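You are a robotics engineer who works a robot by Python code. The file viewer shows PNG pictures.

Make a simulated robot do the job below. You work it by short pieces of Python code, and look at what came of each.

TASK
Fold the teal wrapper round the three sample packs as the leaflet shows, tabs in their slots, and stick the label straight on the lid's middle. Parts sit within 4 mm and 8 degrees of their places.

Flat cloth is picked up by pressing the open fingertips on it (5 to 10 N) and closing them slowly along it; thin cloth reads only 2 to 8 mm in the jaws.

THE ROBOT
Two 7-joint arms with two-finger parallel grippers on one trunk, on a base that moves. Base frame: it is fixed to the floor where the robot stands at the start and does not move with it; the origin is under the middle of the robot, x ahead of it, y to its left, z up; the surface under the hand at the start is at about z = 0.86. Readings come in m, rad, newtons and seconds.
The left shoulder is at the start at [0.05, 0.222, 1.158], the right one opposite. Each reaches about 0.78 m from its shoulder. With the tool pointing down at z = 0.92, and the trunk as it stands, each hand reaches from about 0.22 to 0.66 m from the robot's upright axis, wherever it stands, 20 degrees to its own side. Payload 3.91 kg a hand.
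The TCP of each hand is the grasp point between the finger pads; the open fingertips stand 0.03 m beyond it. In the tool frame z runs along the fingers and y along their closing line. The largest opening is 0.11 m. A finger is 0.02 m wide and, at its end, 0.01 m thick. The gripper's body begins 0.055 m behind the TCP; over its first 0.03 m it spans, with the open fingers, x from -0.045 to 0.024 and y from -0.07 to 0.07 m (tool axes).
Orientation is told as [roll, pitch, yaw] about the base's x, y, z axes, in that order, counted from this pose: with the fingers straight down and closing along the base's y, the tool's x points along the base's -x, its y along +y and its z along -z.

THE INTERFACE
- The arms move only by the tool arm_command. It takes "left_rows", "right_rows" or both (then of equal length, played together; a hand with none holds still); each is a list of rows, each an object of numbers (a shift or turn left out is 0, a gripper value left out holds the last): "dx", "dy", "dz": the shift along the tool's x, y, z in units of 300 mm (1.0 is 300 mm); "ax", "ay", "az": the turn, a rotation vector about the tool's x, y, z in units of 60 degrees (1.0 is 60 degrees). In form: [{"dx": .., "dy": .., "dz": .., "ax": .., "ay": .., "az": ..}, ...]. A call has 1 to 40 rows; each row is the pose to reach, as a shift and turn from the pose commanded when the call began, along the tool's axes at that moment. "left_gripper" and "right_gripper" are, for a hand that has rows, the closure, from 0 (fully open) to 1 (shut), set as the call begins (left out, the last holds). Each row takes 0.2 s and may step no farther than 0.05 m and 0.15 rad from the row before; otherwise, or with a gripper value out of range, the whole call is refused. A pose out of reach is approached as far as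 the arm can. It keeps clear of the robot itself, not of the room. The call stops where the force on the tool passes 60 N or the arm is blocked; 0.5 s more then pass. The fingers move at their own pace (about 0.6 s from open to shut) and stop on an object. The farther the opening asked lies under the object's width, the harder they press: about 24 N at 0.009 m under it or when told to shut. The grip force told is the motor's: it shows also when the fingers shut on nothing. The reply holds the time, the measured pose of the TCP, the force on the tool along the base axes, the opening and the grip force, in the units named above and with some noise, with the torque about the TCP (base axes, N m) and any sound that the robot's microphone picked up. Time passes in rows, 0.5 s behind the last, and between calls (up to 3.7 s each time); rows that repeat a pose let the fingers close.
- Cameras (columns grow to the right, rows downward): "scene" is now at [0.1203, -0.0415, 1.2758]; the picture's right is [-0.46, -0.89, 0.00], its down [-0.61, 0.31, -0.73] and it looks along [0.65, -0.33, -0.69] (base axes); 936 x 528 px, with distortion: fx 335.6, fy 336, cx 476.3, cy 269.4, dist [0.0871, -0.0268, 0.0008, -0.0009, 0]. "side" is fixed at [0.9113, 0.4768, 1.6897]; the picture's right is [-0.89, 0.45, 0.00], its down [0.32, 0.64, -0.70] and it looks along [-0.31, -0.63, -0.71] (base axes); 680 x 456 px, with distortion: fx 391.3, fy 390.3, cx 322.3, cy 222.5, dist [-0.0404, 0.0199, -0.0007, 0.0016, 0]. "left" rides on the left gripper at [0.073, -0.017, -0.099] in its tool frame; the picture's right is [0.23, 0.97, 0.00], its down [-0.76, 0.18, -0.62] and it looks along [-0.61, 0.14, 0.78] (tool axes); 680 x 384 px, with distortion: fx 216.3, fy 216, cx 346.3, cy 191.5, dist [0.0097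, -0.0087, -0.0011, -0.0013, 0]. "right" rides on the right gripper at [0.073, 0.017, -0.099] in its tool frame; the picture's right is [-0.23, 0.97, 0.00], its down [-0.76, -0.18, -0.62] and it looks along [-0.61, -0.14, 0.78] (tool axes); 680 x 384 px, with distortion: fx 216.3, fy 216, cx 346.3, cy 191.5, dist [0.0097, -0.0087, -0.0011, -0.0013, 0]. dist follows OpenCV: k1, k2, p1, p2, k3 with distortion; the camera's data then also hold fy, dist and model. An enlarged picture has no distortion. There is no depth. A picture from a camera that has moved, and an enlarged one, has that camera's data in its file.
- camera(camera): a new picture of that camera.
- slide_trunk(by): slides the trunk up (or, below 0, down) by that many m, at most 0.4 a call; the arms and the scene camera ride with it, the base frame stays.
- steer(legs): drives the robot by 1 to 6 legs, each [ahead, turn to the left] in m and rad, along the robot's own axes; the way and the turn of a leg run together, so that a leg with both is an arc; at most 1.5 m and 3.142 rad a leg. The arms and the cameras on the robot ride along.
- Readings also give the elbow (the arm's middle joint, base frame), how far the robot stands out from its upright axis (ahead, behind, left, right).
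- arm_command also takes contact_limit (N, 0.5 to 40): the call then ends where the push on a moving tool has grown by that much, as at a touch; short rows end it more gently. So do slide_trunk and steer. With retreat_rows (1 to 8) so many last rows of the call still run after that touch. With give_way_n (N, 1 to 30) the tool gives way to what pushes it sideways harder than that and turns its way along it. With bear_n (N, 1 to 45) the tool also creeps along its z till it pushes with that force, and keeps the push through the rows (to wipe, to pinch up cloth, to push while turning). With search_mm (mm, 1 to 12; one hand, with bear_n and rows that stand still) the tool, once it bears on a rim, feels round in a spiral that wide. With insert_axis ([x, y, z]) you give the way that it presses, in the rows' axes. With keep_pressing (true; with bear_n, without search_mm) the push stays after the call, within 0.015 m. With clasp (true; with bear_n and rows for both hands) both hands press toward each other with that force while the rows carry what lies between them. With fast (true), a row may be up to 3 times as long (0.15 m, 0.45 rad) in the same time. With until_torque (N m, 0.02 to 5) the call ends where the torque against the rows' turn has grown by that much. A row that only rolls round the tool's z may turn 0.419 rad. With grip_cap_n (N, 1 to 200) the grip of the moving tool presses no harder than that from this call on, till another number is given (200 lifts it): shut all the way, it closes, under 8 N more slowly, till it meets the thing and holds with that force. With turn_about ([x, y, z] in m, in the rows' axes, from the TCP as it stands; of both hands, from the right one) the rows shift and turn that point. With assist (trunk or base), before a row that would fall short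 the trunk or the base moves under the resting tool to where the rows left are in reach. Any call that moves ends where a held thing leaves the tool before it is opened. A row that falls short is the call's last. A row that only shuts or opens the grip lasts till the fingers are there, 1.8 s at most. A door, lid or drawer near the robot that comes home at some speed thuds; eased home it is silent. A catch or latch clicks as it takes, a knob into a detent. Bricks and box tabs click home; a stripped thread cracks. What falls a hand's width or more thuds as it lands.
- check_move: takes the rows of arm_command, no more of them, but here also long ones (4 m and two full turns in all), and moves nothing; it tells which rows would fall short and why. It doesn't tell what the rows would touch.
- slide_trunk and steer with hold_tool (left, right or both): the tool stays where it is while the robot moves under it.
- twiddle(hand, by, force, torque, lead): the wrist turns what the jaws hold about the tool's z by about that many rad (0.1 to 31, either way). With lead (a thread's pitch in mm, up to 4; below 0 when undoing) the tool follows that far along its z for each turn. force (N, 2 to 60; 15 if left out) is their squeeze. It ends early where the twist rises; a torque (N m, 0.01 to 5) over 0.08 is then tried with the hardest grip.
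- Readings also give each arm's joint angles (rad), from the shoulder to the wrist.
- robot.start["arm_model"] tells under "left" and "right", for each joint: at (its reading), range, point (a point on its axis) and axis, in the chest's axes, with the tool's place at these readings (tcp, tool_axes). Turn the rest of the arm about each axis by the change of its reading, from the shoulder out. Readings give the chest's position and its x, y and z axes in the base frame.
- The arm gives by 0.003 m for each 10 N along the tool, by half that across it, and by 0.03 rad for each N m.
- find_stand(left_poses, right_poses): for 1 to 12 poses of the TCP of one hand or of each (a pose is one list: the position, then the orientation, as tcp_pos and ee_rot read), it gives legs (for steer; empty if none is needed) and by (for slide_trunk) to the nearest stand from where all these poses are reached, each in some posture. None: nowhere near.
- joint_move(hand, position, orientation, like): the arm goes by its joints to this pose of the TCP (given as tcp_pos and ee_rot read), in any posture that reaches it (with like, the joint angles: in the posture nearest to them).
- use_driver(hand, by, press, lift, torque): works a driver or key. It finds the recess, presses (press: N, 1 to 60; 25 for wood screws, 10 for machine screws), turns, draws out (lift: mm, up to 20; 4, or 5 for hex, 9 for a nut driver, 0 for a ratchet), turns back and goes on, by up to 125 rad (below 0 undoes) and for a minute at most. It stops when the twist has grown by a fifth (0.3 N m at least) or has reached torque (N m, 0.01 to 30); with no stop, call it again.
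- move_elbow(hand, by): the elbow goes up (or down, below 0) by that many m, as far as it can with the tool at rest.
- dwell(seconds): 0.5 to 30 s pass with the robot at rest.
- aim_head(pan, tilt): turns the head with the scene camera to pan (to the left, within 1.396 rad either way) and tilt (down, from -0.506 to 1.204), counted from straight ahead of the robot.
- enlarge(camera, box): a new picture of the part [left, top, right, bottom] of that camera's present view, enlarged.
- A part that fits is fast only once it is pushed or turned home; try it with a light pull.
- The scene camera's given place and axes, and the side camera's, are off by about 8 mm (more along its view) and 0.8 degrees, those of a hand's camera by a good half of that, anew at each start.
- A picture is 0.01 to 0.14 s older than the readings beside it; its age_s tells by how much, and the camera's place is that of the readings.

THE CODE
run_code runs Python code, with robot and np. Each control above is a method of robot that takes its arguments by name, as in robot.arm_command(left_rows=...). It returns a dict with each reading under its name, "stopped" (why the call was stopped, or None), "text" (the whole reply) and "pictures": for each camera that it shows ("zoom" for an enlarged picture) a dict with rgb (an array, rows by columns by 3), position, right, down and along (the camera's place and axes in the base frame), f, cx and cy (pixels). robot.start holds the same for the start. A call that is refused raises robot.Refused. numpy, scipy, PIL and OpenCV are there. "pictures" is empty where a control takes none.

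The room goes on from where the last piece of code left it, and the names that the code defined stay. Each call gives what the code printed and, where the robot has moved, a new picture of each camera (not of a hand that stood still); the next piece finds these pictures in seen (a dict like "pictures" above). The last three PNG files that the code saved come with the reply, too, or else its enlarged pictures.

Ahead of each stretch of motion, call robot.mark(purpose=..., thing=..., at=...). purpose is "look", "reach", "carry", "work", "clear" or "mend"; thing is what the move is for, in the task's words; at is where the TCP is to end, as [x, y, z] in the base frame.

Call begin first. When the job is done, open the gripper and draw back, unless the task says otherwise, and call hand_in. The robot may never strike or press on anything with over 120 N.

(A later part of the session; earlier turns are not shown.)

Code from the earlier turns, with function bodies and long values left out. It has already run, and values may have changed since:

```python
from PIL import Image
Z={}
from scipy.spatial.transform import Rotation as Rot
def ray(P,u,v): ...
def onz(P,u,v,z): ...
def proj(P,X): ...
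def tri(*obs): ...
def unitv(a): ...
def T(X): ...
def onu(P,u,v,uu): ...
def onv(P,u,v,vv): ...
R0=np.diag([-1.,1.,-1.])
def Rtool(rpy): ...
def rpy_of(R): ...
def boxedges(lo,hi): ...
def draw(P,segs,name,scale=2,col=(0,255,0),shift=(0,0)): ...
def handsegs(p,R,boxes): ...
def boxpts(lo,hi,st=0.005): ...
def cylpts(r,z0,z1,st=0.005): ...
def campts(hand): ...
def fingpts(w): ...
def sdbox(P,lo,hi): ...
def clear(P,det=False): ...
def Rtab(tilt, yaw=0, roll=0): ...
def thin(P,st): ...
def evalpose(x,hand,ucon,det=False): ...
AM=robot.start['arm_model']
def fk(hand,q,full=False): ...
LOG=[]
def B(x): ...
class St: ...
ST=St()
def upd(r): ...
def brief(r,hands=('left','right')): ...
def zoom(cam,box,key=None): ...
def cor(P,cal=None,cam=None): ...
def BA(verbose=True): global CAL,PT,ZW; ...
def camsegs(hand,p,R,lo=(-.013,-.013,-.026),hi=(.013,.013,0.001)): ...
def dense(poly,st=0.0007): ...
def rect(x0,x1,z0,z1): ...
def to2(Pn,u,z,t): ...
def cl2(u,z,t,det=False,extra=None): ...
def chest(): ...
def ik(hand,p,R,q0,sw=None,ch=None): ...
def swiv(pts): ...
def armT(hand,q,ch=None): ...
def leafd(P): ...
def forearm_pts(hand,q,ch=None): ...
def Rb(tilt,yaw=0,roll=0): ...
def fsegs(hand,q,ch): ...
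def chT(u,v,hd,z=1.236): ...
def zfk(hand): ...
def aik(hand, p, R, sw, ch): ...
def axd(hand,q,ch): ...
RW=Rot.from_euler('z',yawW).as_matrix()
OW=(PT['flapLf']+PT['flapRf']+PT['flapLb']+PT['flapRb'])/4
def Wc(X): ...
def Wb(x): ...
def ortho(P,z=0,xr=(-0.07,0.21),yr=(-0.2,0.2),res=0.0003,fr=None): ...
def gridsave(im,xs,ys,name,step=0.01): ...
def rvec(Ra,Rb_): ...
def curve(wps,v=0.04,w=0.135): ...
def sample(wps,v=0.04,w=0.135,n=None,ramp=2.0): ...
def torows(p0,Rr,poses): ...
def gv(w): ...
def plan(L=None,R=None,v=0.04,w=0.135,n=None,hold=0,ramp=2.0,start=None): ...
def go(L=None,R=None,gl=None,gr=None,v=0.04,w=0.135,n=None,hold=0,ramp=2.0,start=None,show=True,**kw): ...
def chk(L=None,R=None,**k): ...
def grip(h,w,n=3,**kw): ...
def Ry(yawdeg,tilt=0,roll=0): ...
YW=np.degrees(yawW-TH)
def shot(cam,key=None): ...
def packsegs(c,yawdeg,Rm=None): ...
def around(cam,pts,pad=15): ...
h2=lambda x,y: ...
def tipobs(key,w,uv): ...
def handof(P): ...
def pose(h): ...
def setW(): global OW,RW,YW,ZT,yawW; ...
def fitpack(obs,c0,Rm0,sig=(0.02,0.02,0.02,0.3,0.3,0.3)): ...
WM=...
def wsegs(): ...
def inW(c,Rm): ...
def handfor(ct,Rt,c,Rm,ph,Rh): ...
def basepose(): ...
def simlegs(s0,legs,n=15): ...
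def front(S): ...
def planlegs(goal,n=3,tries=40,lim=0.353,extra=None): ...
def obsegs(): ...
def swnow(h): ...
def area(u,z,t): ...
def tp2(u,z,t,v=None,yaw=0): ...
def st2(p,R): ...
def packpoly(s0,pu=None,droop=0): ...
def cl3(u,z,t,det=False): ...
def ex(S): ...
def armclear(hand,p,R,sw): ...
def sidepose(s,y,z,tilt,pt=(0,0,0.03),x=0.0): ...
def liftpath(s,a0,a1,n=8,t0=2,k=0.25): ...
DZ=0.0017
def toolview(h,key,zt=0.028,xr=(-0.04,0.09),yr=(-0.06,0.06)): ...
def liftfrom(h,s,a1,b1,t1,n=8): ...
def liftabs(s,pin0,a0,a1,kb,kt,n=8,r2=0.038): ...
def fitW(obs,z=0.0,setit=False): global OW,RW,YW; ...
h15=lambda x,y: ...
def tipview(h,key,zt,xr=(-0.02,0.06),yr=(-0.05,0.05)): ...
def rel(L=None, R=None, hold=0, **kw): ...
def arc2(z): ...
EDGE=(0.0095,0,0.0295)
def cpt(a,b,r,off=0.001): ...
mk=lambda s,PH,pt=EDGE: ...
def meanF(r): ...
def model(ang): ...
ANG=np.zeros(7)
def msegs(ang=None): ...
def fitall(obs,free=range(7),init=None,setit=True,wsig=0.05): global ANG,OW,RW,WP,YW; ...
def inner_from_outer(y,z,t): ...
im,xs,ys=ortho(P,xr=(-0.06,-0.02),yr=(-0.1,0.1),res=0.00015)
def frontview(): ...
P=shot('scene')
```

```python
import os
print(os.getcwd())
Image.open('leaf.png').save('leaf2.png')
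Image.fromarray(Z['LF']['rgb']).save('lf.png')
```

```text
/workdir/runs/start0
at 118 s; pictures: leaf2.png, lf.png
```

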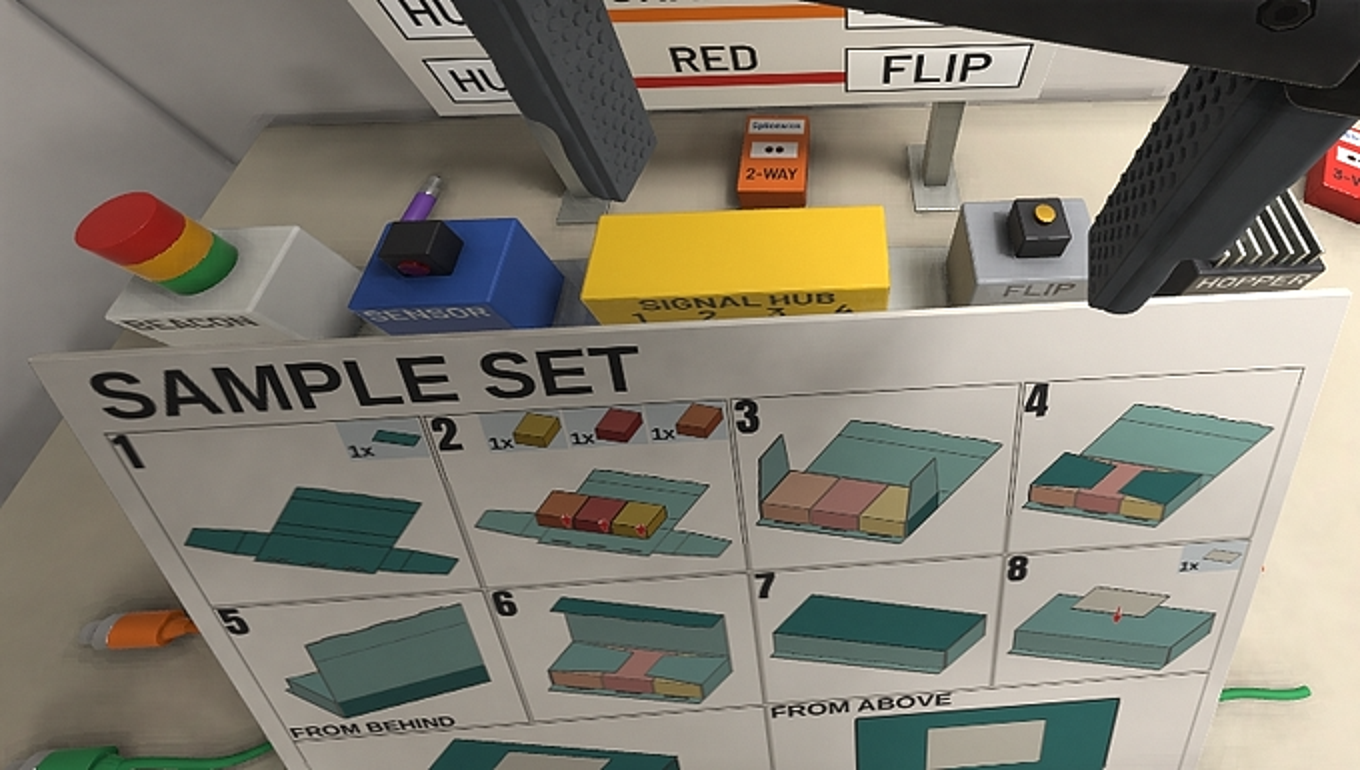

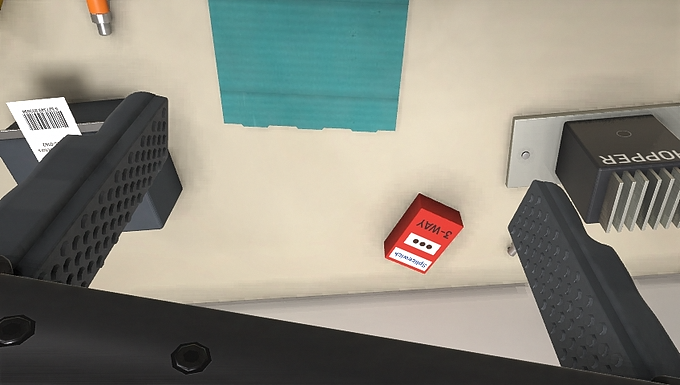

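```python
print(np.array(AM['left']['range']).round(2).tolist())
c,C=chest();print('chest W',Wc(c).round(3),'shoulders',Wc(c+C@[.05,.2222,0]).round(3),Wc(c+C@[.05,-.2222,0]).round(3),'scene cam',Wc(Z['D0']['position']).round(3))
print('q',ST.r['left_joint angles'],ST.r['right_joint angles'],swnow('left'),swnow('right'))
def bpose(x,z,tilt=0,y=0.0,pt=EDGE):
    R=Ry(YW,tilt);return (Wb([x,y,z])-R@np.array(pt),R)
for th,tl in((0,0),(0,-5),(0,-10),(10,-10),(10,-15),(20,-15),(20,-20),(30,-20),(30,-25),(45,-20),(45,-30),(70,-10),(90,0)):
    x=0.0426+0.154*np.cos(np.radians(th));z=0.154*np.sin(np.radians(th))
    print(th,tl,[ (lambda o: None if o is None else (sw,o[0][[3,5,6]].tolist(),o[1],o[3]))(armclear('left',*bpose(x,z,tl),sw)) for sw in(30,50,75)])
for x,z,tl in((0.0,0.13,0),(-0.02,0.10,0),(-0.02,0.10,15),(-0.05,0.035,0),(-0.05,0.035,-10)):
    print(x,z,tl,[ (lambda o: None if o is None else (sw,o[0].tolist(),o[1],o[3]))(armclear('left',*bpose(x,z,tl),sw)) for sw in(50,75)])
    p0,R0_=pose('left');print(robot.check_move(left_rows=torows(p0,R0_,[bpose(0.02,0.14,0,0.02),bpose(x,z,tl)]))['text'])
```

```text
[[-1.15, 2.97], [-0.4, 2.57], [-2.57, 2.57], [0.03, 2.51], [-2.86, 2.86], [-2.01, 2.01], [-3.0, 3.0]]
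chest W [-0.289 -0.011  0.373] shoulders [-0.242  0.212  0.373] [-0.236 -0.232  0.373] scene cam [-0.187 -0.011  0.458]
q [1.461, 0.754, -1.995, 2.262, -1.976, 0.857, 0.014] [1.152, 0.789, -1.67, 2.267, -2.037, 1.058, -0.047] 80.58658198442538 -95.53669520090432
0 0 [(30, [1.11, 0.81, -2.32], np.float64(-0.04), np.float64(0.269)), (50, [1.11, 0.95, -2.17], np.float64(0.25), np.float64(0.225)), (75, [1.11, 1.18, -2.11], np.float64(0.47), np.float64(0.176))]
0 -5 [(30, [0.98, 0.93, -2.44], np.float64(-0.05), np.float64(0.266)), (50, [0.98, 1.05, -2.31], np.float64(0.25), np.float64(0.228)), (75, [0.98, 1.24, -2.22], np.float64(0.43), np.float64(0.187))]
0 -10 [(30, [0.81, 1.07, -2.54], np.float64(-0.06), np.float64(0.264)), (50, [0.81, 1.16, -2.42], np.float64(0.25), np.float64(0.234)), (75, [0.81, 1.32, -2.34], np.float64(0.37), np.float64(0.202))]
10 -10 [(30, [0.9, 1.08, -2.52], np.float64(-0.03), np.float64(0.269)), (50, [0.9, 1.18, -2.39], np.float64(0.27), np.float64(0.235)), (75, [0.9, 1.35, -2.3], np.float64(0.4), np.float64(0.197))]
10 -15 [(30, [0.72, 1.23, -2.6], np.float64(-0.05), np.float64(0.267)), (50, [0.72, 1.31, -2.49], np.float64(0.26), np.float64(0.241)), (75, [0.72, 1.44, -2.41], np.float64(0.33), np.float64(0.214))]
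20 -15 [(30, [0.85, 1.22, -2.56], np.float64(-0.02), np.float64(0.272)), (50, [0.85, 1.3, -2.44], np.float64(0.28), np.float64(0.241)), (75, [0.85, 1.46, -2.34], np.float64(0.39), np.float64(0.205))]
20 -20 [(30, [0.65, 1.38, -2.63], np.float64(-0.05), np.float64(0.27)), (50, [0.65, 1.44, -2.53], np.float64(0.24), np.float64(0.248)), (75, [0.65, 1.56, -2.45], np.float64(0.31), np.float64(0.224))]
30 -20 [(30, [0.82, 1.34, -2.58], np.float64(-0.01), np.float64(0.275)), (50, [0.82, 1.41, -2.46], np.float64(0.3), np.float64(0.245)), (75, [0.82, 1.56, -2.36], np.float64(0.38), np.float64(0.211))]
30 -25 [(30, [0.62, 1.5, -2.64], np.float64(-0.04), np.float64(0.272)), (50, [0.62, 1.56, -2.55], np.float64(0.23), np.float64(0.252)), (75, [0.62, 1.66, -2.46], np.float64(0.29), np.float64(0.23))]
45 -20 [(30, [1.06, 1.27, -2.52], np.float64(0.03), np.float64(0.287)), (50, [1.06, 1.37, -2.36], np.float64(0.32), np.float64(0.248)), (75, [1.06, 1.55, -2.23], np.float64(0.46), np.float64(0.198))]
45 -30 [(30, [0.75, 1.55, -2.61], np.float64(-0.01), np.float64(0.277)), (50, [0.75, 1.61, -2.49], np.float64(0.28), np.float64(0.25)), (75, [0.75, 1.72, -2.38], np.float64(0.28), np.float64(0.22))]
70 -10 [(30, [1.59, 0.97, -2.25], np.float64(0.13), np.float64(0.319)), (50, [1.59, 1.13, -2.03], np.float64(0.38), np.float64(0.269)), (75, [1.59, 1.41, -1.87], np.float64(0.6), np.float64(0.19))]
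90 0 [(30, [1.95, 0.76, -1.86], np.float64(0.23), np.float64(0.339)), (50, [1.95, 1.0, -1.65], np.float64(0.45), np.float64(0.287)), (75, [1.95, 1.35, -1.54], np.float64(0.57), np.float64(0.195))]
0.0 0.13 0 [(50, [2.11, 0.12, -2.12, 2.08, -1.26, 0.93, -1.45], np.float64(0.43), np.float64(0.287)), (75, [1.76, 0.27, -1.82, 2.08, -1.51, 1.31, -1.37], np.float64(0.43), np.float64(0.19))]
every row is in reach
-0.02 0.1 0 [(50, [2.05, 0.07, -2.16, 2.13, -1.38, 0.88, -1.31], np.float64(0.38), np.float64(0.281)), (75, [1.71, 0.24, -1.88, 2.13, -1.6, 1.26, -1.28], np.float64(0.38), np.float64(0.182))]
every row is in reach
-0.02 0.1 15 [(50, [2.06, -0.01, -2.13, 2.28, -1.77, 1.0, -0.88], np.float64(0.23), np.float64(0.295)), (75, [1.71, 0.16, -1.9, 2.28, -1.9, 1.39, -0.99], np.float64(0.23), np.float64(0.196))]
every row is in reach
-0.05 0.035 0 [(50, [1.9, -0.05, -2.28, 2.14, -1.66, 0.79, -1.06], np.float64(0.29), np.float64(0.271)), (75, [1.59, 0.16, -2.04, 2.14, -1.82, 1.18, -1.13], np.float64(0.37), np.float64(0.171))]
every row is in reach
-0.05 0.035 -10 [(50, [1.88, 0.0, -2.29, 2.03, -1.34, 0.75, -1.41], np.float64(0.27), np.float64(0.258)), (75, [1.58, 0.2, -2.02, 2.03, -1.59, 1.13, -1.36], np.float64(0.48), np.float64(0.16))]
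left hand would fall short: row 2 (row 2: the arm would meet the other arm; short by 0.017 m and 0.017 rad; the last pose is in reach with the trunk moved by -0.05 m; with assist the robot looks for a place from which the rows are in reach)
at 118 s; pictures: scene, side
```

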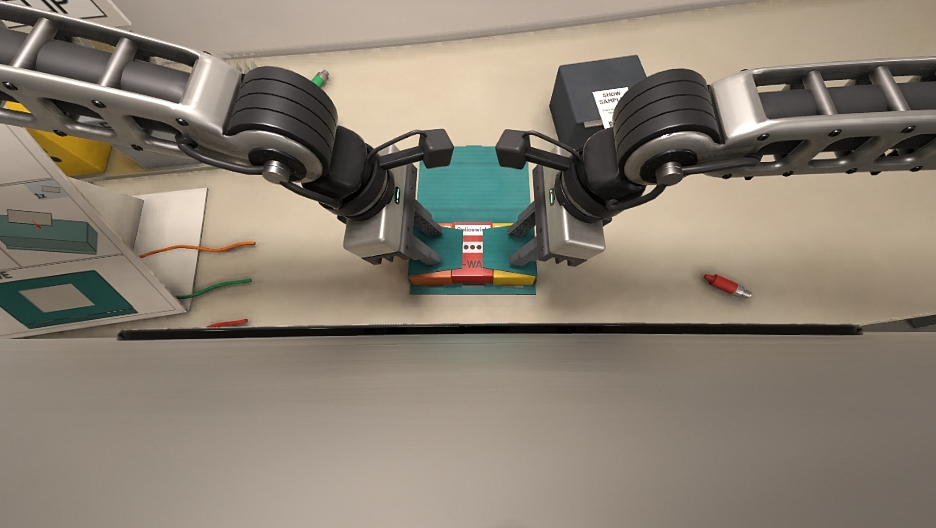

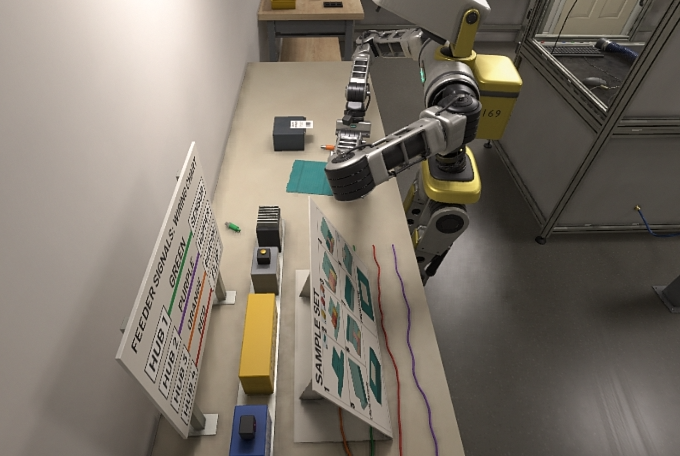

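```python
pr,Rr_=pose('right');OUT=np.array([-0.0095,0,0.0295])
cR=pr+Rr_@OUT;print('right contact edge',Wc(cR)*1e3)
RR=[(cR+np.array([0,0,dz])-Ry(YW-90,t)@OUT,Ry(YW-90,t)) for t,dz in((-32,0.0002),(-42,0.0002),(-50,0.0))]
def tp(x,y,z,yaw,tilt,pt=(0,0,0.03)):
    R=Ry(YW+yaw,tilt);return (Wb([x,y,z])-R@np.array(pt),R)
LL=[tp(0.004,0.055,0.068,88,-21),tp(0.075,0.045,0.088,60,-12),tp(0.175,0.012,0.055,14,-2),tp(0.212,0,0.010+DZ,0,0)]
chk(LL,RR)
print(len(plan(LL,RR)['left_rows']))
```

```text
right contact edge [  0.0169 -64.4301  35.8386]
every row is in reach
15
at 118 s; pictures: scene, side
```

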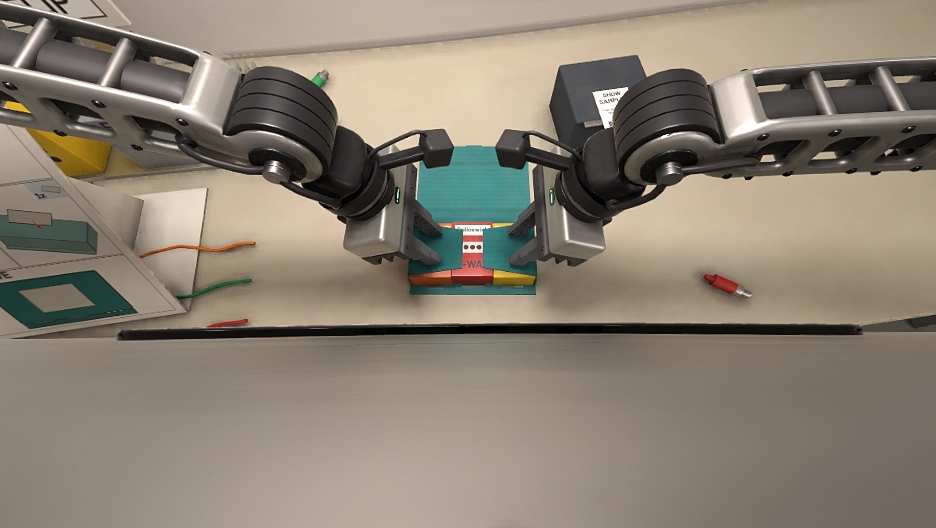

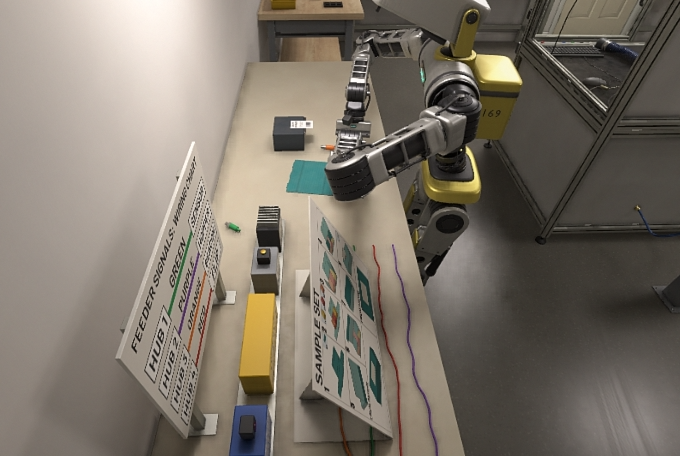

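```python
robot.mark(purpose='reach',thing='free edge of the wrapper lid',at=[float(a) for a in LL[-1][0]])
r=go(LL,RR,gl=0.045,n=17,hold=2);meanF(r)
P=zoom('scene',[340,115,640,305],'D1');Image.fromarray(P['rgb']).save('d0.png')
tipview('left','tv3',Wb([0,0,0])[2])
```

```text
t 122.0 stopped: None
left T [ 0.719  -0.2318  0.9023] rot [-0.004, 0.004, -0.586] F [-0.8, 0.0, 0.4] M [0.0, 0.03, 0.01] w 0.0445 gf 0.1 elb [0.594  0.0113 1.1914]
right T [ 0.4951 -0.2782  0.9212] rot [-0.003, 0.869, -2.161] F [-0.5, 0.9, 1.5] M [0.03, -0.03, -0.02] w 0.0305 gf 0.0 elb [ 0.3402 -0.6616  1.1404]
  > left joints allow a turn about the tool's z of: [0.873, -5.236]
  > right joints allow a turn about the tool's z of: [3.665, -2.269]
  > stops so far: 1
  err mm [1.4 1.  1.1] deg [-0.32  0.3   0.27] q [1.461, 0.082, -1.915, 1.096, -1.499, 1.204, -2.135]
  err mm [ 2.   1.7 -1.2] deg [-0.37  0.13  0.05] q [0.991, 1.049, -1.681, 2.196, -1.677, 0.478, -0.654]
{'left': array([ 0.06,  0.41, -0.54]), 'right': array([ 0.17, -0.24,  1.69])}
at 122 s; pictures: scene, right, left, side, d0.png, tv3.png
```

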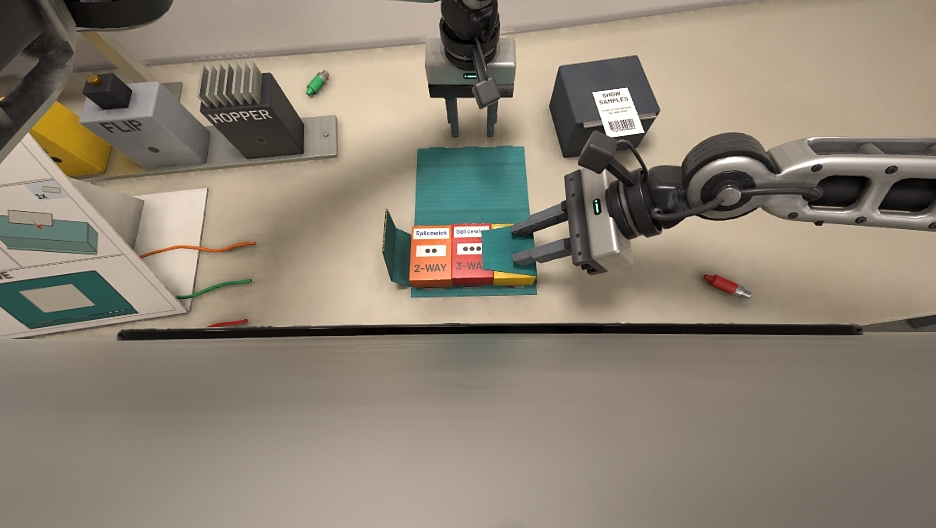

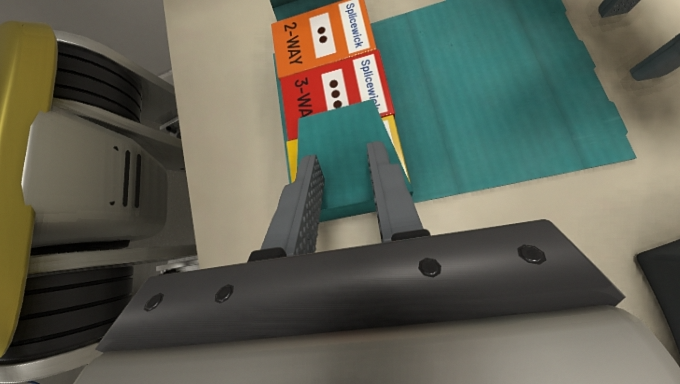

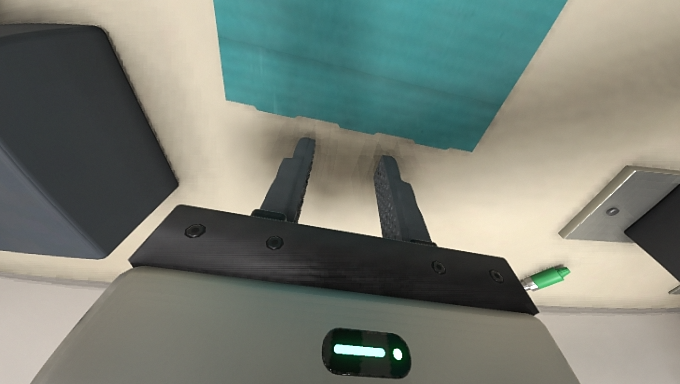

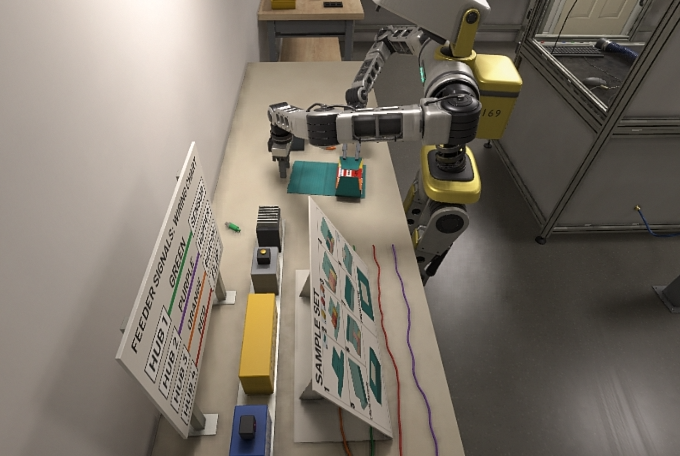

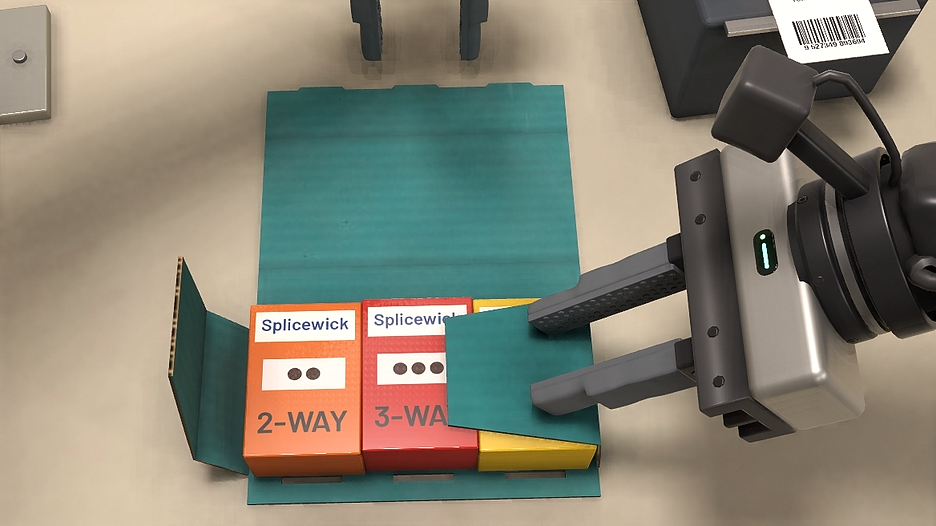

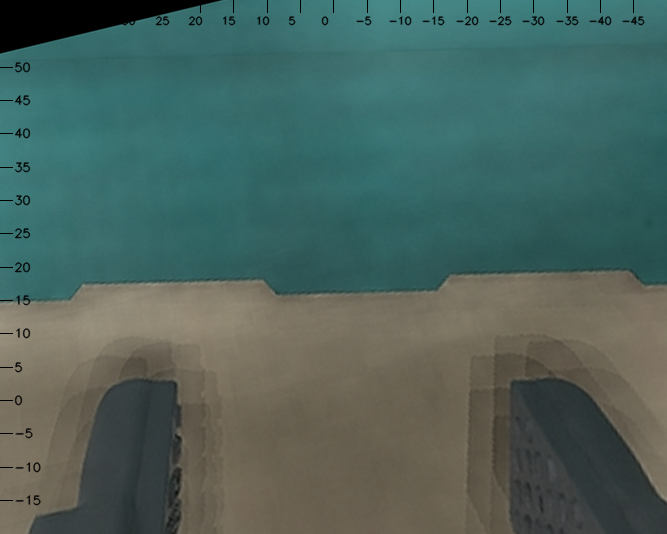

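```python
print(WM)
fitall({'D1':{'frontL':(247.5,504),'frontR':(601,495.5),'lidL':(267,91.5),'lidR':(563.5,86),'tLb':(183,257),'tLf':(172,375),'cLb':(208,311),'cLf':(195.5,459),'tRb':(445,317),'tRf':(449,426)}},free=[0,1,2,3],init={0:55,1:45})
draw(cor(Z['D1']),msegs(),'d0.png',1.5)
P=zoom('side',[280,140,380,210],'S10');Image.fromarray(P['rgb']).save('d1.png')
```

```text
{'frontL': (-0.0543, 0.0866), 'frontR': (-0.0543, -0.0866), 'lidL': (0.1962, 0.0866), 'lidR': (0.1962, -0.0866), 'flapRf': (-0.028, -0.1893), 'flapRb': (0.028, -0.1893), 'flapLf': (-0.028, 0.1893), 'flapLb': (0.028, 0.1893), 'notchL': (0.04, 0.0866), 'notchR': (0.04, -0.0866)}
shift [ -2.4 -12.3] yaw 0.89 ang [51.2 43.6 97.9 80.3  0.   0.   0. ] res [-0.7, -0.1, 0.1, 0.3, 0.6, 0.1, 0.1, -0.8, -0.5, -0.5, 0.4, 1.3, -0.9, -0.9, 0.9, 0.4, 0.3, 0.9, -0.3, -1.1]
at 122 s; pictures: d0.png, d1.png
```

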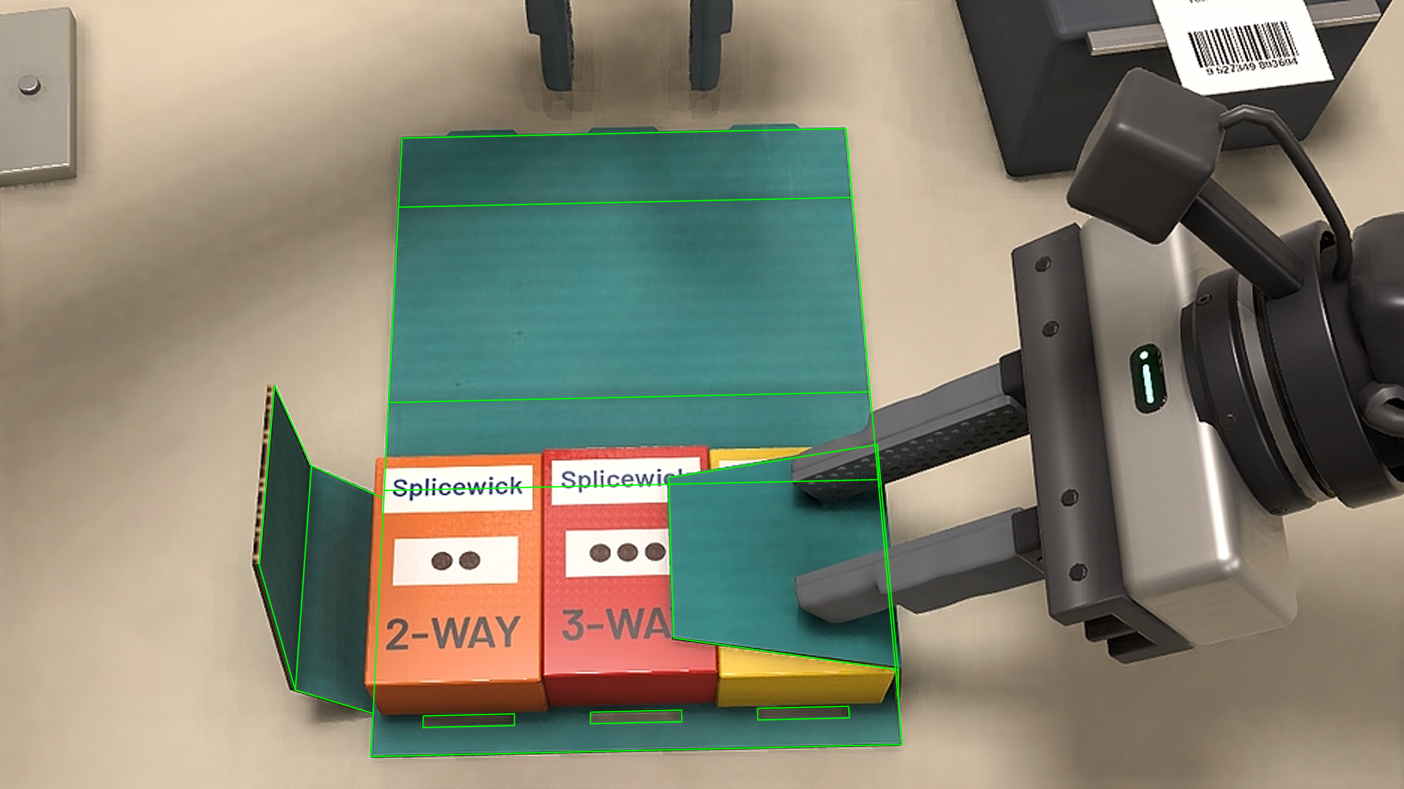

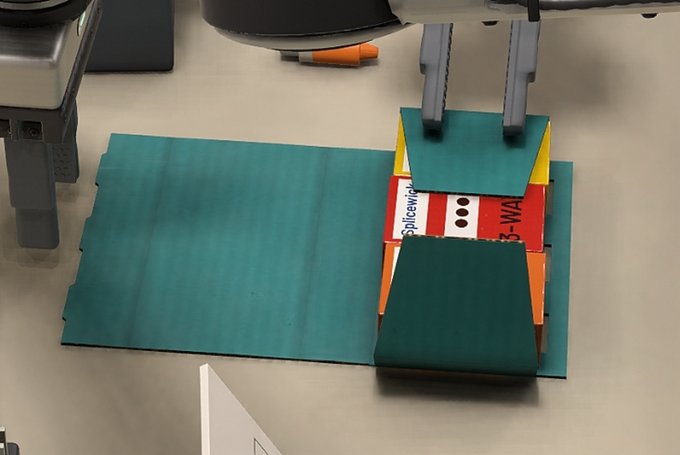

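```python
for r in LOG[-26:]:
    s=f"{r['clock']:6.1f} "
    for h in('left','right'):
        p=np.array(r[h+'_tcp_pos']);Rr=Rot.from_euler('xyz',r[h+'_ee_rot']).as_matrix()@R0
        t=Wc(p+Rr@np.array(EDGE))*1e3;mf=r.get(h+'_mean force');F=RW.T@np.array(mf if mf is not None else r[h+'_wrist_force'])
        s+=f"| {h[0]} {t.round(1)} tilt {np.degrees(np.arccos(-Rr[2,2])):.0f} F{'m' if mf is not None else ' '} {F.round(2)} w {r[h+'_gripper_width']} "
    print(s)
print([k for k in Z if k.startswith('F')])
```

```text
38.7 | l [204.9 626.  134.2] tilt 12 F  [-0.36  0.95  0.7 ] w 0.0759 | r [-165.4  141.6  240.9] tilt 0 F  [-0.1   0.53 -0.5 ] w 0.0722 
  44.5 | l [235.3 630.1  31. ] tilt 22 F  [0.07 0.64 1.2 ] w 0.0759 | r [-165.3  141.7  240.7] tilt 0 F  [ 0.19 -1.06 -0.7 ] w 0.0722 
  46.5 | l [245.6 630.8  12.7] tilt 22 F  [-0.32 -0.44 -0.3 ] w 0.0759 | r [-165.4  141.6  240.7] tilt 0 F  [ 0.38  0.71 -1.  ] w 0.0722 
  51.8 | l [211.2 625.6  99.4] tilt 13 F  [0.65 0.29 0.  ] w 0.0534 | r [-165.4  141.7  240.7] tilt 0 F  [-0.28  0.06 -0.4 ] w 0.0722 
  56.4 | l [149.3 618.7 182.3] tilt 2 F  [-0.18 -0.47 -0.4 ] w 0.0534 | r [-165.4  141.6  240.6] tilt 0 F  [ 0.05 -0.08 -0.3 ] w 0.0722 
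  59.1 | l [ 45.4 541.8 319. ] tilt 18 Fm [-0.08  0.02 -0.44] w 0.0534 | r [-165.2  141.6  240.7] tilt 0 Fm [-0.01 -0.24  0.38] w 0.0722 
  72.8 | l [-45.7  68.8  25.9] tilt 21 F  [-0.7 -0.2 -0.6] w 0.0534 | r [  30.9 -246.6  239.6] tilt 0 F  [ 1.3  -0.01  0.5 ] w 0.0722 
  74.3 | l [-45.8  70.5  17. ] tilt 21 F  [-0.13  0.39 -0.3 ] w 0.0534 | r [  30.8 -246.7  239.7] tilt 0 F  [ 0.06  0.28 -0.1 ] w 0.0722 
  78.0 | l [318.7 126.3  59.1] tilt 0 F  [-0.7 -0.2 -0.2] w 0.1055 | r [  30.8 -246.6  239.8] tilt 0 F  [-0.22 -0.02 -0.2 ] w 0.0722 
  79.4 | l [319.3 128.1   5.9] tilt 0 F  [-0.28  0.06  0.  ] w 0.1055 | r [  30.9 -246.7  239.7] tilt 0 F  [ 0.35 -0.37 -0.1 ] w 0.0722 
  83.2 | l [ 2.   3.1 51. ] tilt 0 F  [-0.18 -0.47 -0.3 ] w 0.0788 | r [  30.9 -246.6  239.5] tilt 0 F  [-0.62  0.79 -0.3 ] w 0.0722 
  85.9 | l [2.  4.2 7.5] tilt 0 F  [0.09 0.41 0.4 ] w 0.0788 | r [  30.8 -246.7  239.7] tilt 0 F  [ 0.59  0.37 -0.3 ] w 0.0722 
  90.0 | l [  5.7 170.9   9.2] tilt 2 F  [-0.15 -0.33 -0.8 ] w 0.0896 | r [  -2.5 -147.1   10. ] tilt 2 F  [ 0.04  0.5  -1.  ] w 0.0819 
  91.2 | l [  5.  170.3   2.7] tilt 2 F  [-0.08 -0.05 -0.2 ] w 0.076 | r [  -0.7 -145.9    0.4] tilt 2 F  [-0.17 -0.11  0.4 ] w 0.0761 
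  96.0 | l [  4.4 170.6   0.8] tilt 2 F  [-0.79 -0.62  1.1 ] w 0.0655 | r [  -1.9 -143.1   22.3] tilt 19 F  [-0.48 -0.18 -0.7 ] w 0.0541 
  97.8 | l [  5.3 171.6   4. ] tilt 2 Fm [ 0.05 -0.11  0.01] w 0.0654 | r [  -1.  -141.2   22.4] tilt 19 Fm [-0.04  0.33 -0.46] w 0.0506 
 101.5 | l [  6.6 201.5   4.1] tilt 1 F  [ 0.08  0.05 -0.5 ] w 0.0303 | r [  -1.1 -184.7    4.4] tilt 1 F  [-0.6  -0.73  0.3 ] w 0.0303 
 102.4 | l [  4.8 201.9   2.1] tilt 1 F  [-0.32  0.51  0.8 ] w 0.0303 | r [  -1.4 -183.4    2.2] tilt 1 F  [-0.22 -0.02 -0.2 ] w 0.0303 
 104.5 | l [  2.2 197.9   0.2] tilt 1 Fm [0.03 3.28 3.67] w 0.0303 | r [  -1.1 -181.7    0.3] tilt 1 Fm [0.17 0.12 0.28] w 0.0305 
 105.4 | l [  2.1 197.3   0.2] tilt 1 Fm [-0.38  2.25  1.29] w 0.0303 | r [  -1.7 -180.4    1. ] tilt 1 Fm [-0.14 -0.73 -0.04] w 0.0305 
 107.7 | l [  3.1 196.4  16.5] tilt 1 Fm [-0.24  4.59  0.64] w 0.0303 | r [  -1.7 -178.8   15.6] tilt 1 Fm [-0.51 -4.39  0.13] w 0.0305 
 111.4 | l [  2.6 132.5  38.4] tilt 30 Fm [0.1 0.8 0. ] w 0.0303 | r [  -0.9 -116.    39. ] tilt 31 Fm [ 0.2  -0.48 -0.26] w 0.0305 
 114.1 | l [ 3.3 78.6 48.5] tilt 26 Fm [0.32 0.35 1.98] w 0.0303 | r [ -0.  -76.2  48.6] tilt 26 Fm [-0.   -0.77  0.89] w 0.0305 
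 116.8 | l [ 3.7 44.  43.9] tilt 22 Fm [-0.14  0.94  1.74] w 0.0306 | r [ -0.4 -44.5  42.2] tilt 23 Fm [-0.05 -1.28  2.1 ] w 0.0303 
 118.1 | l [ 4.9 41.7 42.8] tilt 22 Fm [-1.14  1.15  2.37] w 0.0306 | r [ -0.2 -46.9  43.2] tilt 23 Fm [0.05 0.58 2.11] w 0.0303 
 122.0 | l [206.4  -4.3  12.7] tilt 0 Fm [ 0.07  0.41 -0.54] w 0.0445 | r [  0.4 -49.9  49.3] tilt 50 Fm [ 0.16 -0.24  1.69] w 0.0305 
['F1', 'F2', 'F3', 'F4', 'F5', 'F6', 'F7', 'F8', 'F9']
at 122 s; pictures: none, as the robot has not moved
```

```python
from scipy.optimize import minimize
LN=np.array([.0354,.0855,.0328]);K1=np.array([0.0426,-0.001])
def chain(q):
    A=np.cumsum(q);return np.vstack([K1,K1+np.cumsum(LN[:,None]*np.stack([np.cos(A),np.sin(A)],1),0)])
def simulate(path,k=0.135,ey=41,q0=None,rest0=None,back=None,r3=0.0328,ks=5000.,k1max=91,show=True):
    ey=np.radians(ey);q=np.zeros(3) if q0 is None else np.radians(q0);rest=np.zeros(3) if rest0 is None else np.radians(rest0);out=[]
    for tgt in path:
        def parts(q):
            P=chain(q);d=q-rest;E=np.where(abs(d)<ey,.5*k*d*d,k*ey*(abs(d)-.5*ey)).sum()
            E+=(0.85*LN*(P[1:,1]+P[:-1,1])/2).sum()+.5*2e4*(np.minimum(P[:,1]+0.001,0)**2).sum()+.5*50*max(0,q[0]-np.radians(k1max))**2
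            tip=P[2]+(P[3]-P[2])*r3/LN[2];F=ks*(np.array(tgt)-tip);E+=.5*F@F/ks;fb=0
            if back is not None:
                a=q[0]+q[1];pen=-(np.array(back)-P[1])@np.array([-np.sin(a),np.cos(a)])+0.001
                if pen>0: fb=ks*pen;E+=.5*ks*pen*pen
            return E,F,fb,P
        q=minimize(lambda x:parts(x)[0]*1e3,q,method='BFGS',options=dict(gtol=1e-6)).x
        d=q-rest;rest=rest+np.sign(d)*np.maximum(abs(d)-ey,0);E,F,fb,P=parts(q);out.append((tgt,np.degrees(q),np.degrees(rest),F,fb,P))
        if show: print((np.array(tgt)*1e3).round(1),'q',np.degrees(q).round(0),'rest',np.degrees(rest).round(0),'F',F.round(2),'dir',np.degrees(np.arctan2(F[1],-F[0])).round(0),'back',round(fb,1))
    return out
L0=LN.sum()
for pre in(0.0003,0.001):
  for gain in(1.2,1.5):
    print('pre',pre,'gain',gain)
    path=[(K1[0]+L0-pre-gain*L0*(1-np.cos(t)),K1[1]+L0*np.sin(t)) for t in np.radians([0,1,3,6,10,15,20,25,30])]
    simulate(path,q0=[0.5,-0.7,0])
```

```text
pre 0.0003 gain 1.2
[196.  -1.] q [-0.  0.  0.] rest [0. 0. 0.] F [-1.5  0. ] dir 0.0 back 0
[196.    1.7] q [-0.  1.  1.] rest [0. 0. 0.] F [-1.47  0.04] dir 1.0 back 0
[195.7   7. ] q [1. 2. 2.] rest [0. 0. 0.] F [-1.51 -0.  ] dir -0.0 back 0
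[195.   15.1] q [2. 4. 2.] rest [0. 0. 0.] F [-1.73 -0.08] dir -3.0 back 0
[193.2  25.7] q [4. 7. 4.] rest [0. 0. 0.] F [-2.09 -0.25] dir -7.0 back 0
[189.7  38.8] q [ 5. 11.  6.] rest [0. 0. 0.] F [-2.38 -0.49] dir -12.0 back 0
[184.9  51.6] q [ 7. 15.  8.] rest [0. 0. 0.] F [-2.47 -0.73] dir -17.0 back 0
[178.7  64. ] q [ 9. 19. 10.] rest [0. 0. 0.] F [-2.45 -0.95] dir -21.0 back 0
[171.3  75.8] q [11. 23. 12.] rest [0. 0. 0.] F [-2.34 -1.13] dir -26.0 back 0
pre 0.0003 gain 1.5
[196.  -1.] q [-0.  0.  0.] rest [0. 0. 0.] F [-1.5  0. ] dir 0.0 back 0
[196.    1.7] q [-0.  1.  1.] rest [0. 0. 0.] F [-1.5   0.04] dir 1.0 back 0
[195.7   7. ] q [1. 2. 2.] rest [0. 0. 0.] F [-1.8  -0.02] dir -1.0 back 0
[194.7  15.1] q [1. 5. 4.] rest [0. 0. 0.] F [-2.62 -0.19] dir -4.0 back 0
[192.5  25.7] q [ 1. 10.  8.] rest [0. 0. 0.] F [-3.33 -0.51] dir -9.0 back 0
[188.1  38.8] q [ 1. 15. 13.] rest [0. 0. 0.] F [-3.57 -0.9 ] dir -14.0 back 0
[182.1  51.6] q [ 1. 21. 18.] rest [0. 0. 0.] F [-3.57 -1.26] dir -19.0 back 0
[174.4  64. ] q [ 1. 26. 22.] rest [0. 0. 0.] F [-3.47 -1.62] dir -25.0 back 0
[165.1  75.8] q [ 2. 31. 26.] rest [0. 0. 0.] F [-3.3  -1.95] dir -31.0 back 0
pre 0.001 gain 1.2
[195.3  -1. ] q [-0.  0.  0.] rest [0. 0. 0.] F [-5.  0.] dir 0.0 back 0
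[195.3   1.7] q [-0.  0.  4.] rest [0. 0. 0.] F [-4.75 -0.05] dir -1.0 back 0
[195.   7.] q [-0.  2.  5.] rest [0. 0. 0.] F [-4.39 -0.2 ] dir -3.0 back 0
[194.3  15.1] q [-0.  6.  6.] rest [0. 0. 0.] F [-3.76 -0.35] dir -5.0 back 0
[192.5  25.7] q [ 1. 10.  8.] rest [0. 0. 0.] F [-3.33 -0.51] dir -9.0 back 0
[189.   38.8] q [ 3. 13.  9.] rest [0. 0. 0.] F [-3.1  -0.73] dir -13.0 back 0
[184.2  51.6] q [ 5. 17. 11.] rest [0. 0. 0.] F [-2.92 -0.93] dir -18.0 back 0
[178.  64.] q [ 7. 20. 12.] rest [0. 0. 0.] F [-2.74 -1.12] dir -22.0 back 0
[170.6  75.8] q [10. 24. 14.] rest [0. 0. 0.] F [-2.55 -1.28] dir -27.0 back 0
pre 0.001 gain 1.5
[195.3  -1. ] q [-0.  0.  0.] rest [0. 0. 0.] F [-5.  0.] dir 0.0 back 0
[195.3   1.7] q [-0.  0.  4.] rest [0. 0. 0.] F [-4.78 -0.05] dir -1.0 back 0
[195.   7.] q [-0.  2.  6.] rest [0. 0. 0.] F [-4.57 -0.22] dir -3.0 back 0
[194.   15.1] q [-0.  5.  9.] rest [0. 0. 0.] F [-4.37 -0.44] dir -6.0 back 0
[191.8  25.7] q [-0. 10. 12.] rest [0. 0. 0.] F [-4.2  -0.73] dir -10.0 back 0
[187.4  38.8] q [-0. 15. 17.] rest [0. 0. 0.] F [-4.01 -1.08] dir -15.0 back 0
[181.4  51.6] q [-0. 21. 20.] rest [0. 0. 0.] F [-3.77 -1.38] dir -20.0 back 0
[173.7  64. ] q [ 0. 27. 24.] rest [0. 0. 0.] F [-3.55 -1.68] dir -25.0 back 0
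[164.4  75.8] q [ 2. 32. 27.] rest [0. 0. 0.] F [-3.35 -2.01] dir -31.0 back 0
at 122 s; pictures: none, as the robot has not moved
```

```python
def simf(path,k=0.135,ey=41,q0=(60,20,5),rest0=(20,0,0),back=(0.034,0.073),mu=0.9,ks=4000.,every=8,step=0.001,show=True,k1max=91):
    ey=np.radians(ey);q=np.radians(q0);rest=np.radians(rest0);S=np.concatenate([[0],np.cumsum(LN)])
    pts=[np.array(path[0],float)]
    for a,b in zip(path,path[1:]):
        n=max(1,int(np.ceil(np.hypot(*(np.array(b)-a))/step)));pts+=list(np.linspace(a,b,n+1)[1:])
    def loc(q,p):
        P=chain(q);A=np.cumsum(q);best=None
        for i in range(3):
            t=np.array([np.cos(A[i]),np.sin(A[i])]);n=np.array([t[1],-t[0]]);s=(p-P[i])@t;d=(p-P[i])@n-0.001
            sc=np.clip(s,0,LN[i]);dist=np.hypot(s-sc,d)
            if best is None or dist<best[0]: best=(dist,S[i]+s,d,i)
        return best[1],best[2]
    s0=loc(q,pts[0])[0];N=0;out=[]
    for j,p in enumerate(pts):
        for it in range(3):
            def parts(q):
                P=chain(q);d=q-rest;E=np.where(abs(d)<ey,.5*k*d*d,k*ey*(abs(d)-.5*ey)).sum()
                E+=(0.85*LN*(P[1:,1]+P[:-1,1])/2).sum()+.5*2e4*(np.minimum(P[:,1]+0.001,0)**2).sum()+.5*50*max(0,q[0]-np.radians(k1max))**2
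                s,dd=loc(q,p);Nn=ks*max(0,-dd);E+=.5*Nn*Nn/ks;u=s-s0;lim=mu*N/ks
                E+=.5*ks*u*u if abs(u)<lim else ks*lim*(abs(u)-.5*lim);fb=0
                if back is not None:
                    a=q[0]+q[1];pen=-(np.array(back)-P[1])@np.array([-np.sin(a),np.cos(a)])+0.001
                    if pen>0: fb=ks*pen;E+=.5*ks*pen*pen
                return E,Nn,ks*np.clip(u,-lim,lim),s,fb
            q=minimize(lambda x:parts(x)[0]*1e3,q,method='BFGS',options=dict(gtol=1e-4)).x;E,Nn,Tt,s,fb=parts(q);N=0.5*N+0.5*Nn
        s0=s-Tt/ks;d=q-rest;rest=rest+np.sign(d)*np.maximum(abs(d)-ey,0)
        A=np.cumsum(q)[min(2,np.searchsorted(S,s)-1)];t=np.array([np.cos(A),np.sin(A)]);F=Tt*t+Nn*np.array([-t[1],t[0]])
        out.append((p,np.degrees(q),np.degrees(rest),s,F,fb))
        if show and (j%every==0 or j==len(pts)-1): print((p*1e3).round(0),'q',np.degrees(q).round(0),'phi',np.degrees(q.sum()).round(),'rest',np.degrees(rest).round(0),'r3',round((s-S[2])*1e3,1),'F',F.round(1),'T/N',round(Tt/max(Nn,1e-6),2),'back',round(fb,1))
    return out
path=[(0.088,0.078),(0.060,0.066),(0.040,0.055),(0.036,0.09),(0.024,0.125),(0.012,0.137),(-0.004,0.130),(-0.012,0.115),(0.0,0.103),(0.03,0.098),(0.06,0.095),(0.075,0.09)]
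o=simf(path,q0=(48,20,0),rest0=(8,0,0))
```

```text
[88. 78.] q [47. 23. -0.] phi 69.0 rest [8. 0. 0.] r3 -28.2 F [-0.7  1. ] T/N 0.7 back 0
[81. 75.] q [46. 30. -0.] phi 76.0 rest [8. 0. 0.] r3 -33.2 F [-1.7 -0.9] T/N -0.89 back 0
[74. 72.] q [49. 33. -0.] phi 81.0 rest [8. 0. 0.] r3 -38.7 F [-1.9 -1.2] T/N -0.89 back 0
[66. 69.] q [55. 31. -0.] phi 86.0 rest [14.  0.  0.] r3 -44.6 F [-1.9 -1.5] T/N -0.9 back 0
[59. 66.] q [62. 29.  0.] phi 91.0 rest [21.  0.  0.] r3 -50.3 F [-1.9 -1.8] T/N -0.9 back 0
[52. 62.] q [70. 26.  0.] phi 96.0 rest [29.  0.  0.] r3 -56.0 F [-1.9 -2.1] T/N -0.9 back 0
[45. 58.] q [79. 23.  0.] phi 101.0 rest [38.  0.  0.] r3 -61.0 F [-1.7 -2.3] T/N -0.9 back 0
[40. 57.] q [88. 15.  0.] phi 103.0 rest [47.  0.  0.] r3 -62.5 F [-1.7  1. ] T/N 0.93 back 0
[39. 65.] q [86. 17.  0.] phi 103.0 rest [47.  0.  0.] r3 -54.5 F [-1.4  0.8] T/N 0.9 back 0
[38. 72.] q [84. 18.  0.] phi 103.0 rest [47.  0.  0.] r3 -46.4 F [-1.2  0.7] T/N 0.9 back 0
[37. 80.] q [83. 19.  0.] phi 103.0 rest [47.  0.  0.] r3 -38.4 F [-1.1  0.6] T/N 0.9 back 0
[36. 88.] q [82. 20.  0.] phi 103.0 rest [47.  0.  0.] r3 -30.4 F [-1.   0.6] T/N 0.9 back 0
[34. 96.] q [82. 21.  0.] phi 103.0 rest [47.  0.  0.] r3 -22.6 F [-0.9  0.5] T/N 0.9 back 0
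[ 32. 103.] q [82. 22.  0.] phi 104.0 rest [47.  0.  0.] r3 -14.8 F [-0.8  0.5] T/N 0.9 back 0
[ 29. 110.] q [82. 23.  0.] phi 104.0 rest [47.  0.  0.] r3 -7.0 F [-0.8  0.4] T/N 0.9 back 0
[ 27. 118.] q [81. 23.  0.] phi 105.0 rest [47.  0.  0.] r3 0.8 F [-0.7  0.4] T/N 0.9 back 0
[ 24. 125.] q [81. 24.  2.] phi 107.0 rest [47.  0.  0.] r3 8.6 F [-0.7  0.3] T/N 0.9 back 0
[ 18. 131.] q [82. 25.  4.] phi 111.0 rest [47.  0.  0.] r3 15.4 F [-0.7  0.3] T/N 0.9 back 0
[ 13. 136.] q [82. 26.  6.] phi 114.0 rest [47.  0.  0.] r3 22.6 F [-0.8  0.2] T/N 0.89 back 0.2
[  6. 134.] q [79. 32. 13.] phi 124.0 rest [47.  0.  0.] r3 24.6 F [-1.6  0.2] T/N 0.88 back 1.9
[ -1. 131.] q [76. 38. 21.] phi 135.0 rest [47.  0.  0.] r3 26.9 F [-2.4 -0.1] T/N 0.89 back 3.6
[ -6. 126.] q [71. 46. 27.] phi 144.0 rest [47.  5.  0.] r3 28.0 F [-2.3 -1.1] T/N 0.52 back 4.1
[-10. 119.] q [66. 54. 34.] phi 154.0 rest [47. 13.  0.] r3 28.2 F [-3.  -1.6] T/N 0.7 back 5.9
[ -9. 112.] q [57. 65. 35.] phi 157.0 rest [47. 24.  0.] r3 27.8 F [-1.4 -2.6] T/N 0.08 back 4.0
[ -4. 107.] q [43. 81. 29.] phi 153.0 rest [47. 40.  0.] r3 27.3 F [ 0.6 -3.1] T/N -0.76 back 1.4
[  3. 103.] q [37. 88. 26.] phi 150.0 rest [47. 47.  0.] r3 23.0 F [ 0.7 -3.5] T/N -0.9 back 1.3
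[ 11. 101.] q [39. 86. 17.] phi 141.0 rest [47. 47.  0.] r3 14.8 F [ 0.2 -3.6] T/N -0.9 back 1.7
[ 18. 100.] q [52. 70.  0.] phi 123.0 rest [47. 47.  0.] r3 0.7 F [-0.5 -1.8] T/N -0.92 back 1.2
[26. 99.] q [57. 60.  0.] phi 118.0 rest [47. 47.  0.] r3 -7.2 F [-0.2 -0.5] T/N -0.91 back 0
[34. 98.] q [56. 58.  0.] phi 113.0 rest [47. 47.  0.] r3 -10.3 F [-0.2 -0.4] T/N -0.91 back 0
[42. 97.] q [53. 55.  0.] phi 108.0 rest [47. 47.  0.] r3 -12.6 F [-0.2 -0.3] T/N -0.91 back 0
[49. 96.] q [51. 52.  0.] phi 103.0 rest [47. 47.  0.] r3 -14.2 F [-0.1 -0.2] T/N -0.92 back 0
[57. 95.] q [48. 50.  0.] phi 98.0 rest [47. 47.  0.] r3 -15.1 F [-0.1 -0.1] T/N -0.94 back 0
[65. 93.] q [46. 47.  0.] phi 93.0 rest [47. 47.  0.] r3 -16.4 F [-0. -0.] T/N -1.14 back 0
[72. 91.] q [45. 47.  0.] phi 92.0 rest [47. 47.  0.] r3 -19.0 F [ 0. -0.] T/N -0.0 back 0
[75. 90.] q [45. 47.  0.] phi 92.0 rest [47. 47.  0.] r3 -20.0 F [ 0. -0.] T/N -0.0 back 0
at 122 s; pictures: none, as the robot has not moved
```

```python
pl,Rl=pose('left');print(Wc(pl+Rl@EDGE)*1e3)
tgt=bpose(0.1963+0.0035,0.0022,0.3,0.0)
pr,Rr_=pose('right')
robot.mark(purpose='reach',thing='free edge of the wrapper lid',at=[float(a) for a in tgt[0]])
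r=go([tgt],[(pr+[0,0,-0.0018],Rr_)],n=3,hold=3);meanF(r)
tipview('left','tv4',Wb([0,0,0])[2]);pl,Rl=pose('left');print(Wc(pl+Rl@EDGE)*1e3)
```

```text
[205.4356  -4.3583  13.3042]
t 123.3 stopped: None
left T [ 0.7119 -0.2254  0.8899] rot [0.002, -0.008, -0.564] F [-0.2, 0.0, -0.5] M [-0.05, 0.0, 0.0] w 0.0445 gf 0.0 elb [0.5948 0.0135 1.1876]
right T [ 0.4947 -0.2779  0.9208] rot [0.003, 0.87, -2.157] F [0.0, -0.3, 7.4] M [0.09, -0.05, -0.01] w 0.0305 gf 0.0 elb [ 0.3386 -0.662   1.1387]
  > left joints allow a turn about the tool's z of: [0.873, -5.061]
  > right joints allow a turn about the tool's z of: [3.665, -2.269]
  > stops so far: 1
  err mm [-1.   0.4 -2.3] deg [ 0.09 -0.27 -0.08] q [1.449, 0.098, -1.937, 1.138, -1.532, 1.173, -2.073]
  err mm [-1.5 -0.   1.4] deg [ 0.27 -0.12  0.05] q [0.986, 1.049, -1.681, 2.194, -1.672, 0.471, -0.668]
{'left': array([ 0.02, -0.03,  0.12]), 'right': array([0.44, 0.39, 6.08])}
[198.861   0.364  -0.159]
at 123 s; pictures: scene, left, side, tv4.png
```

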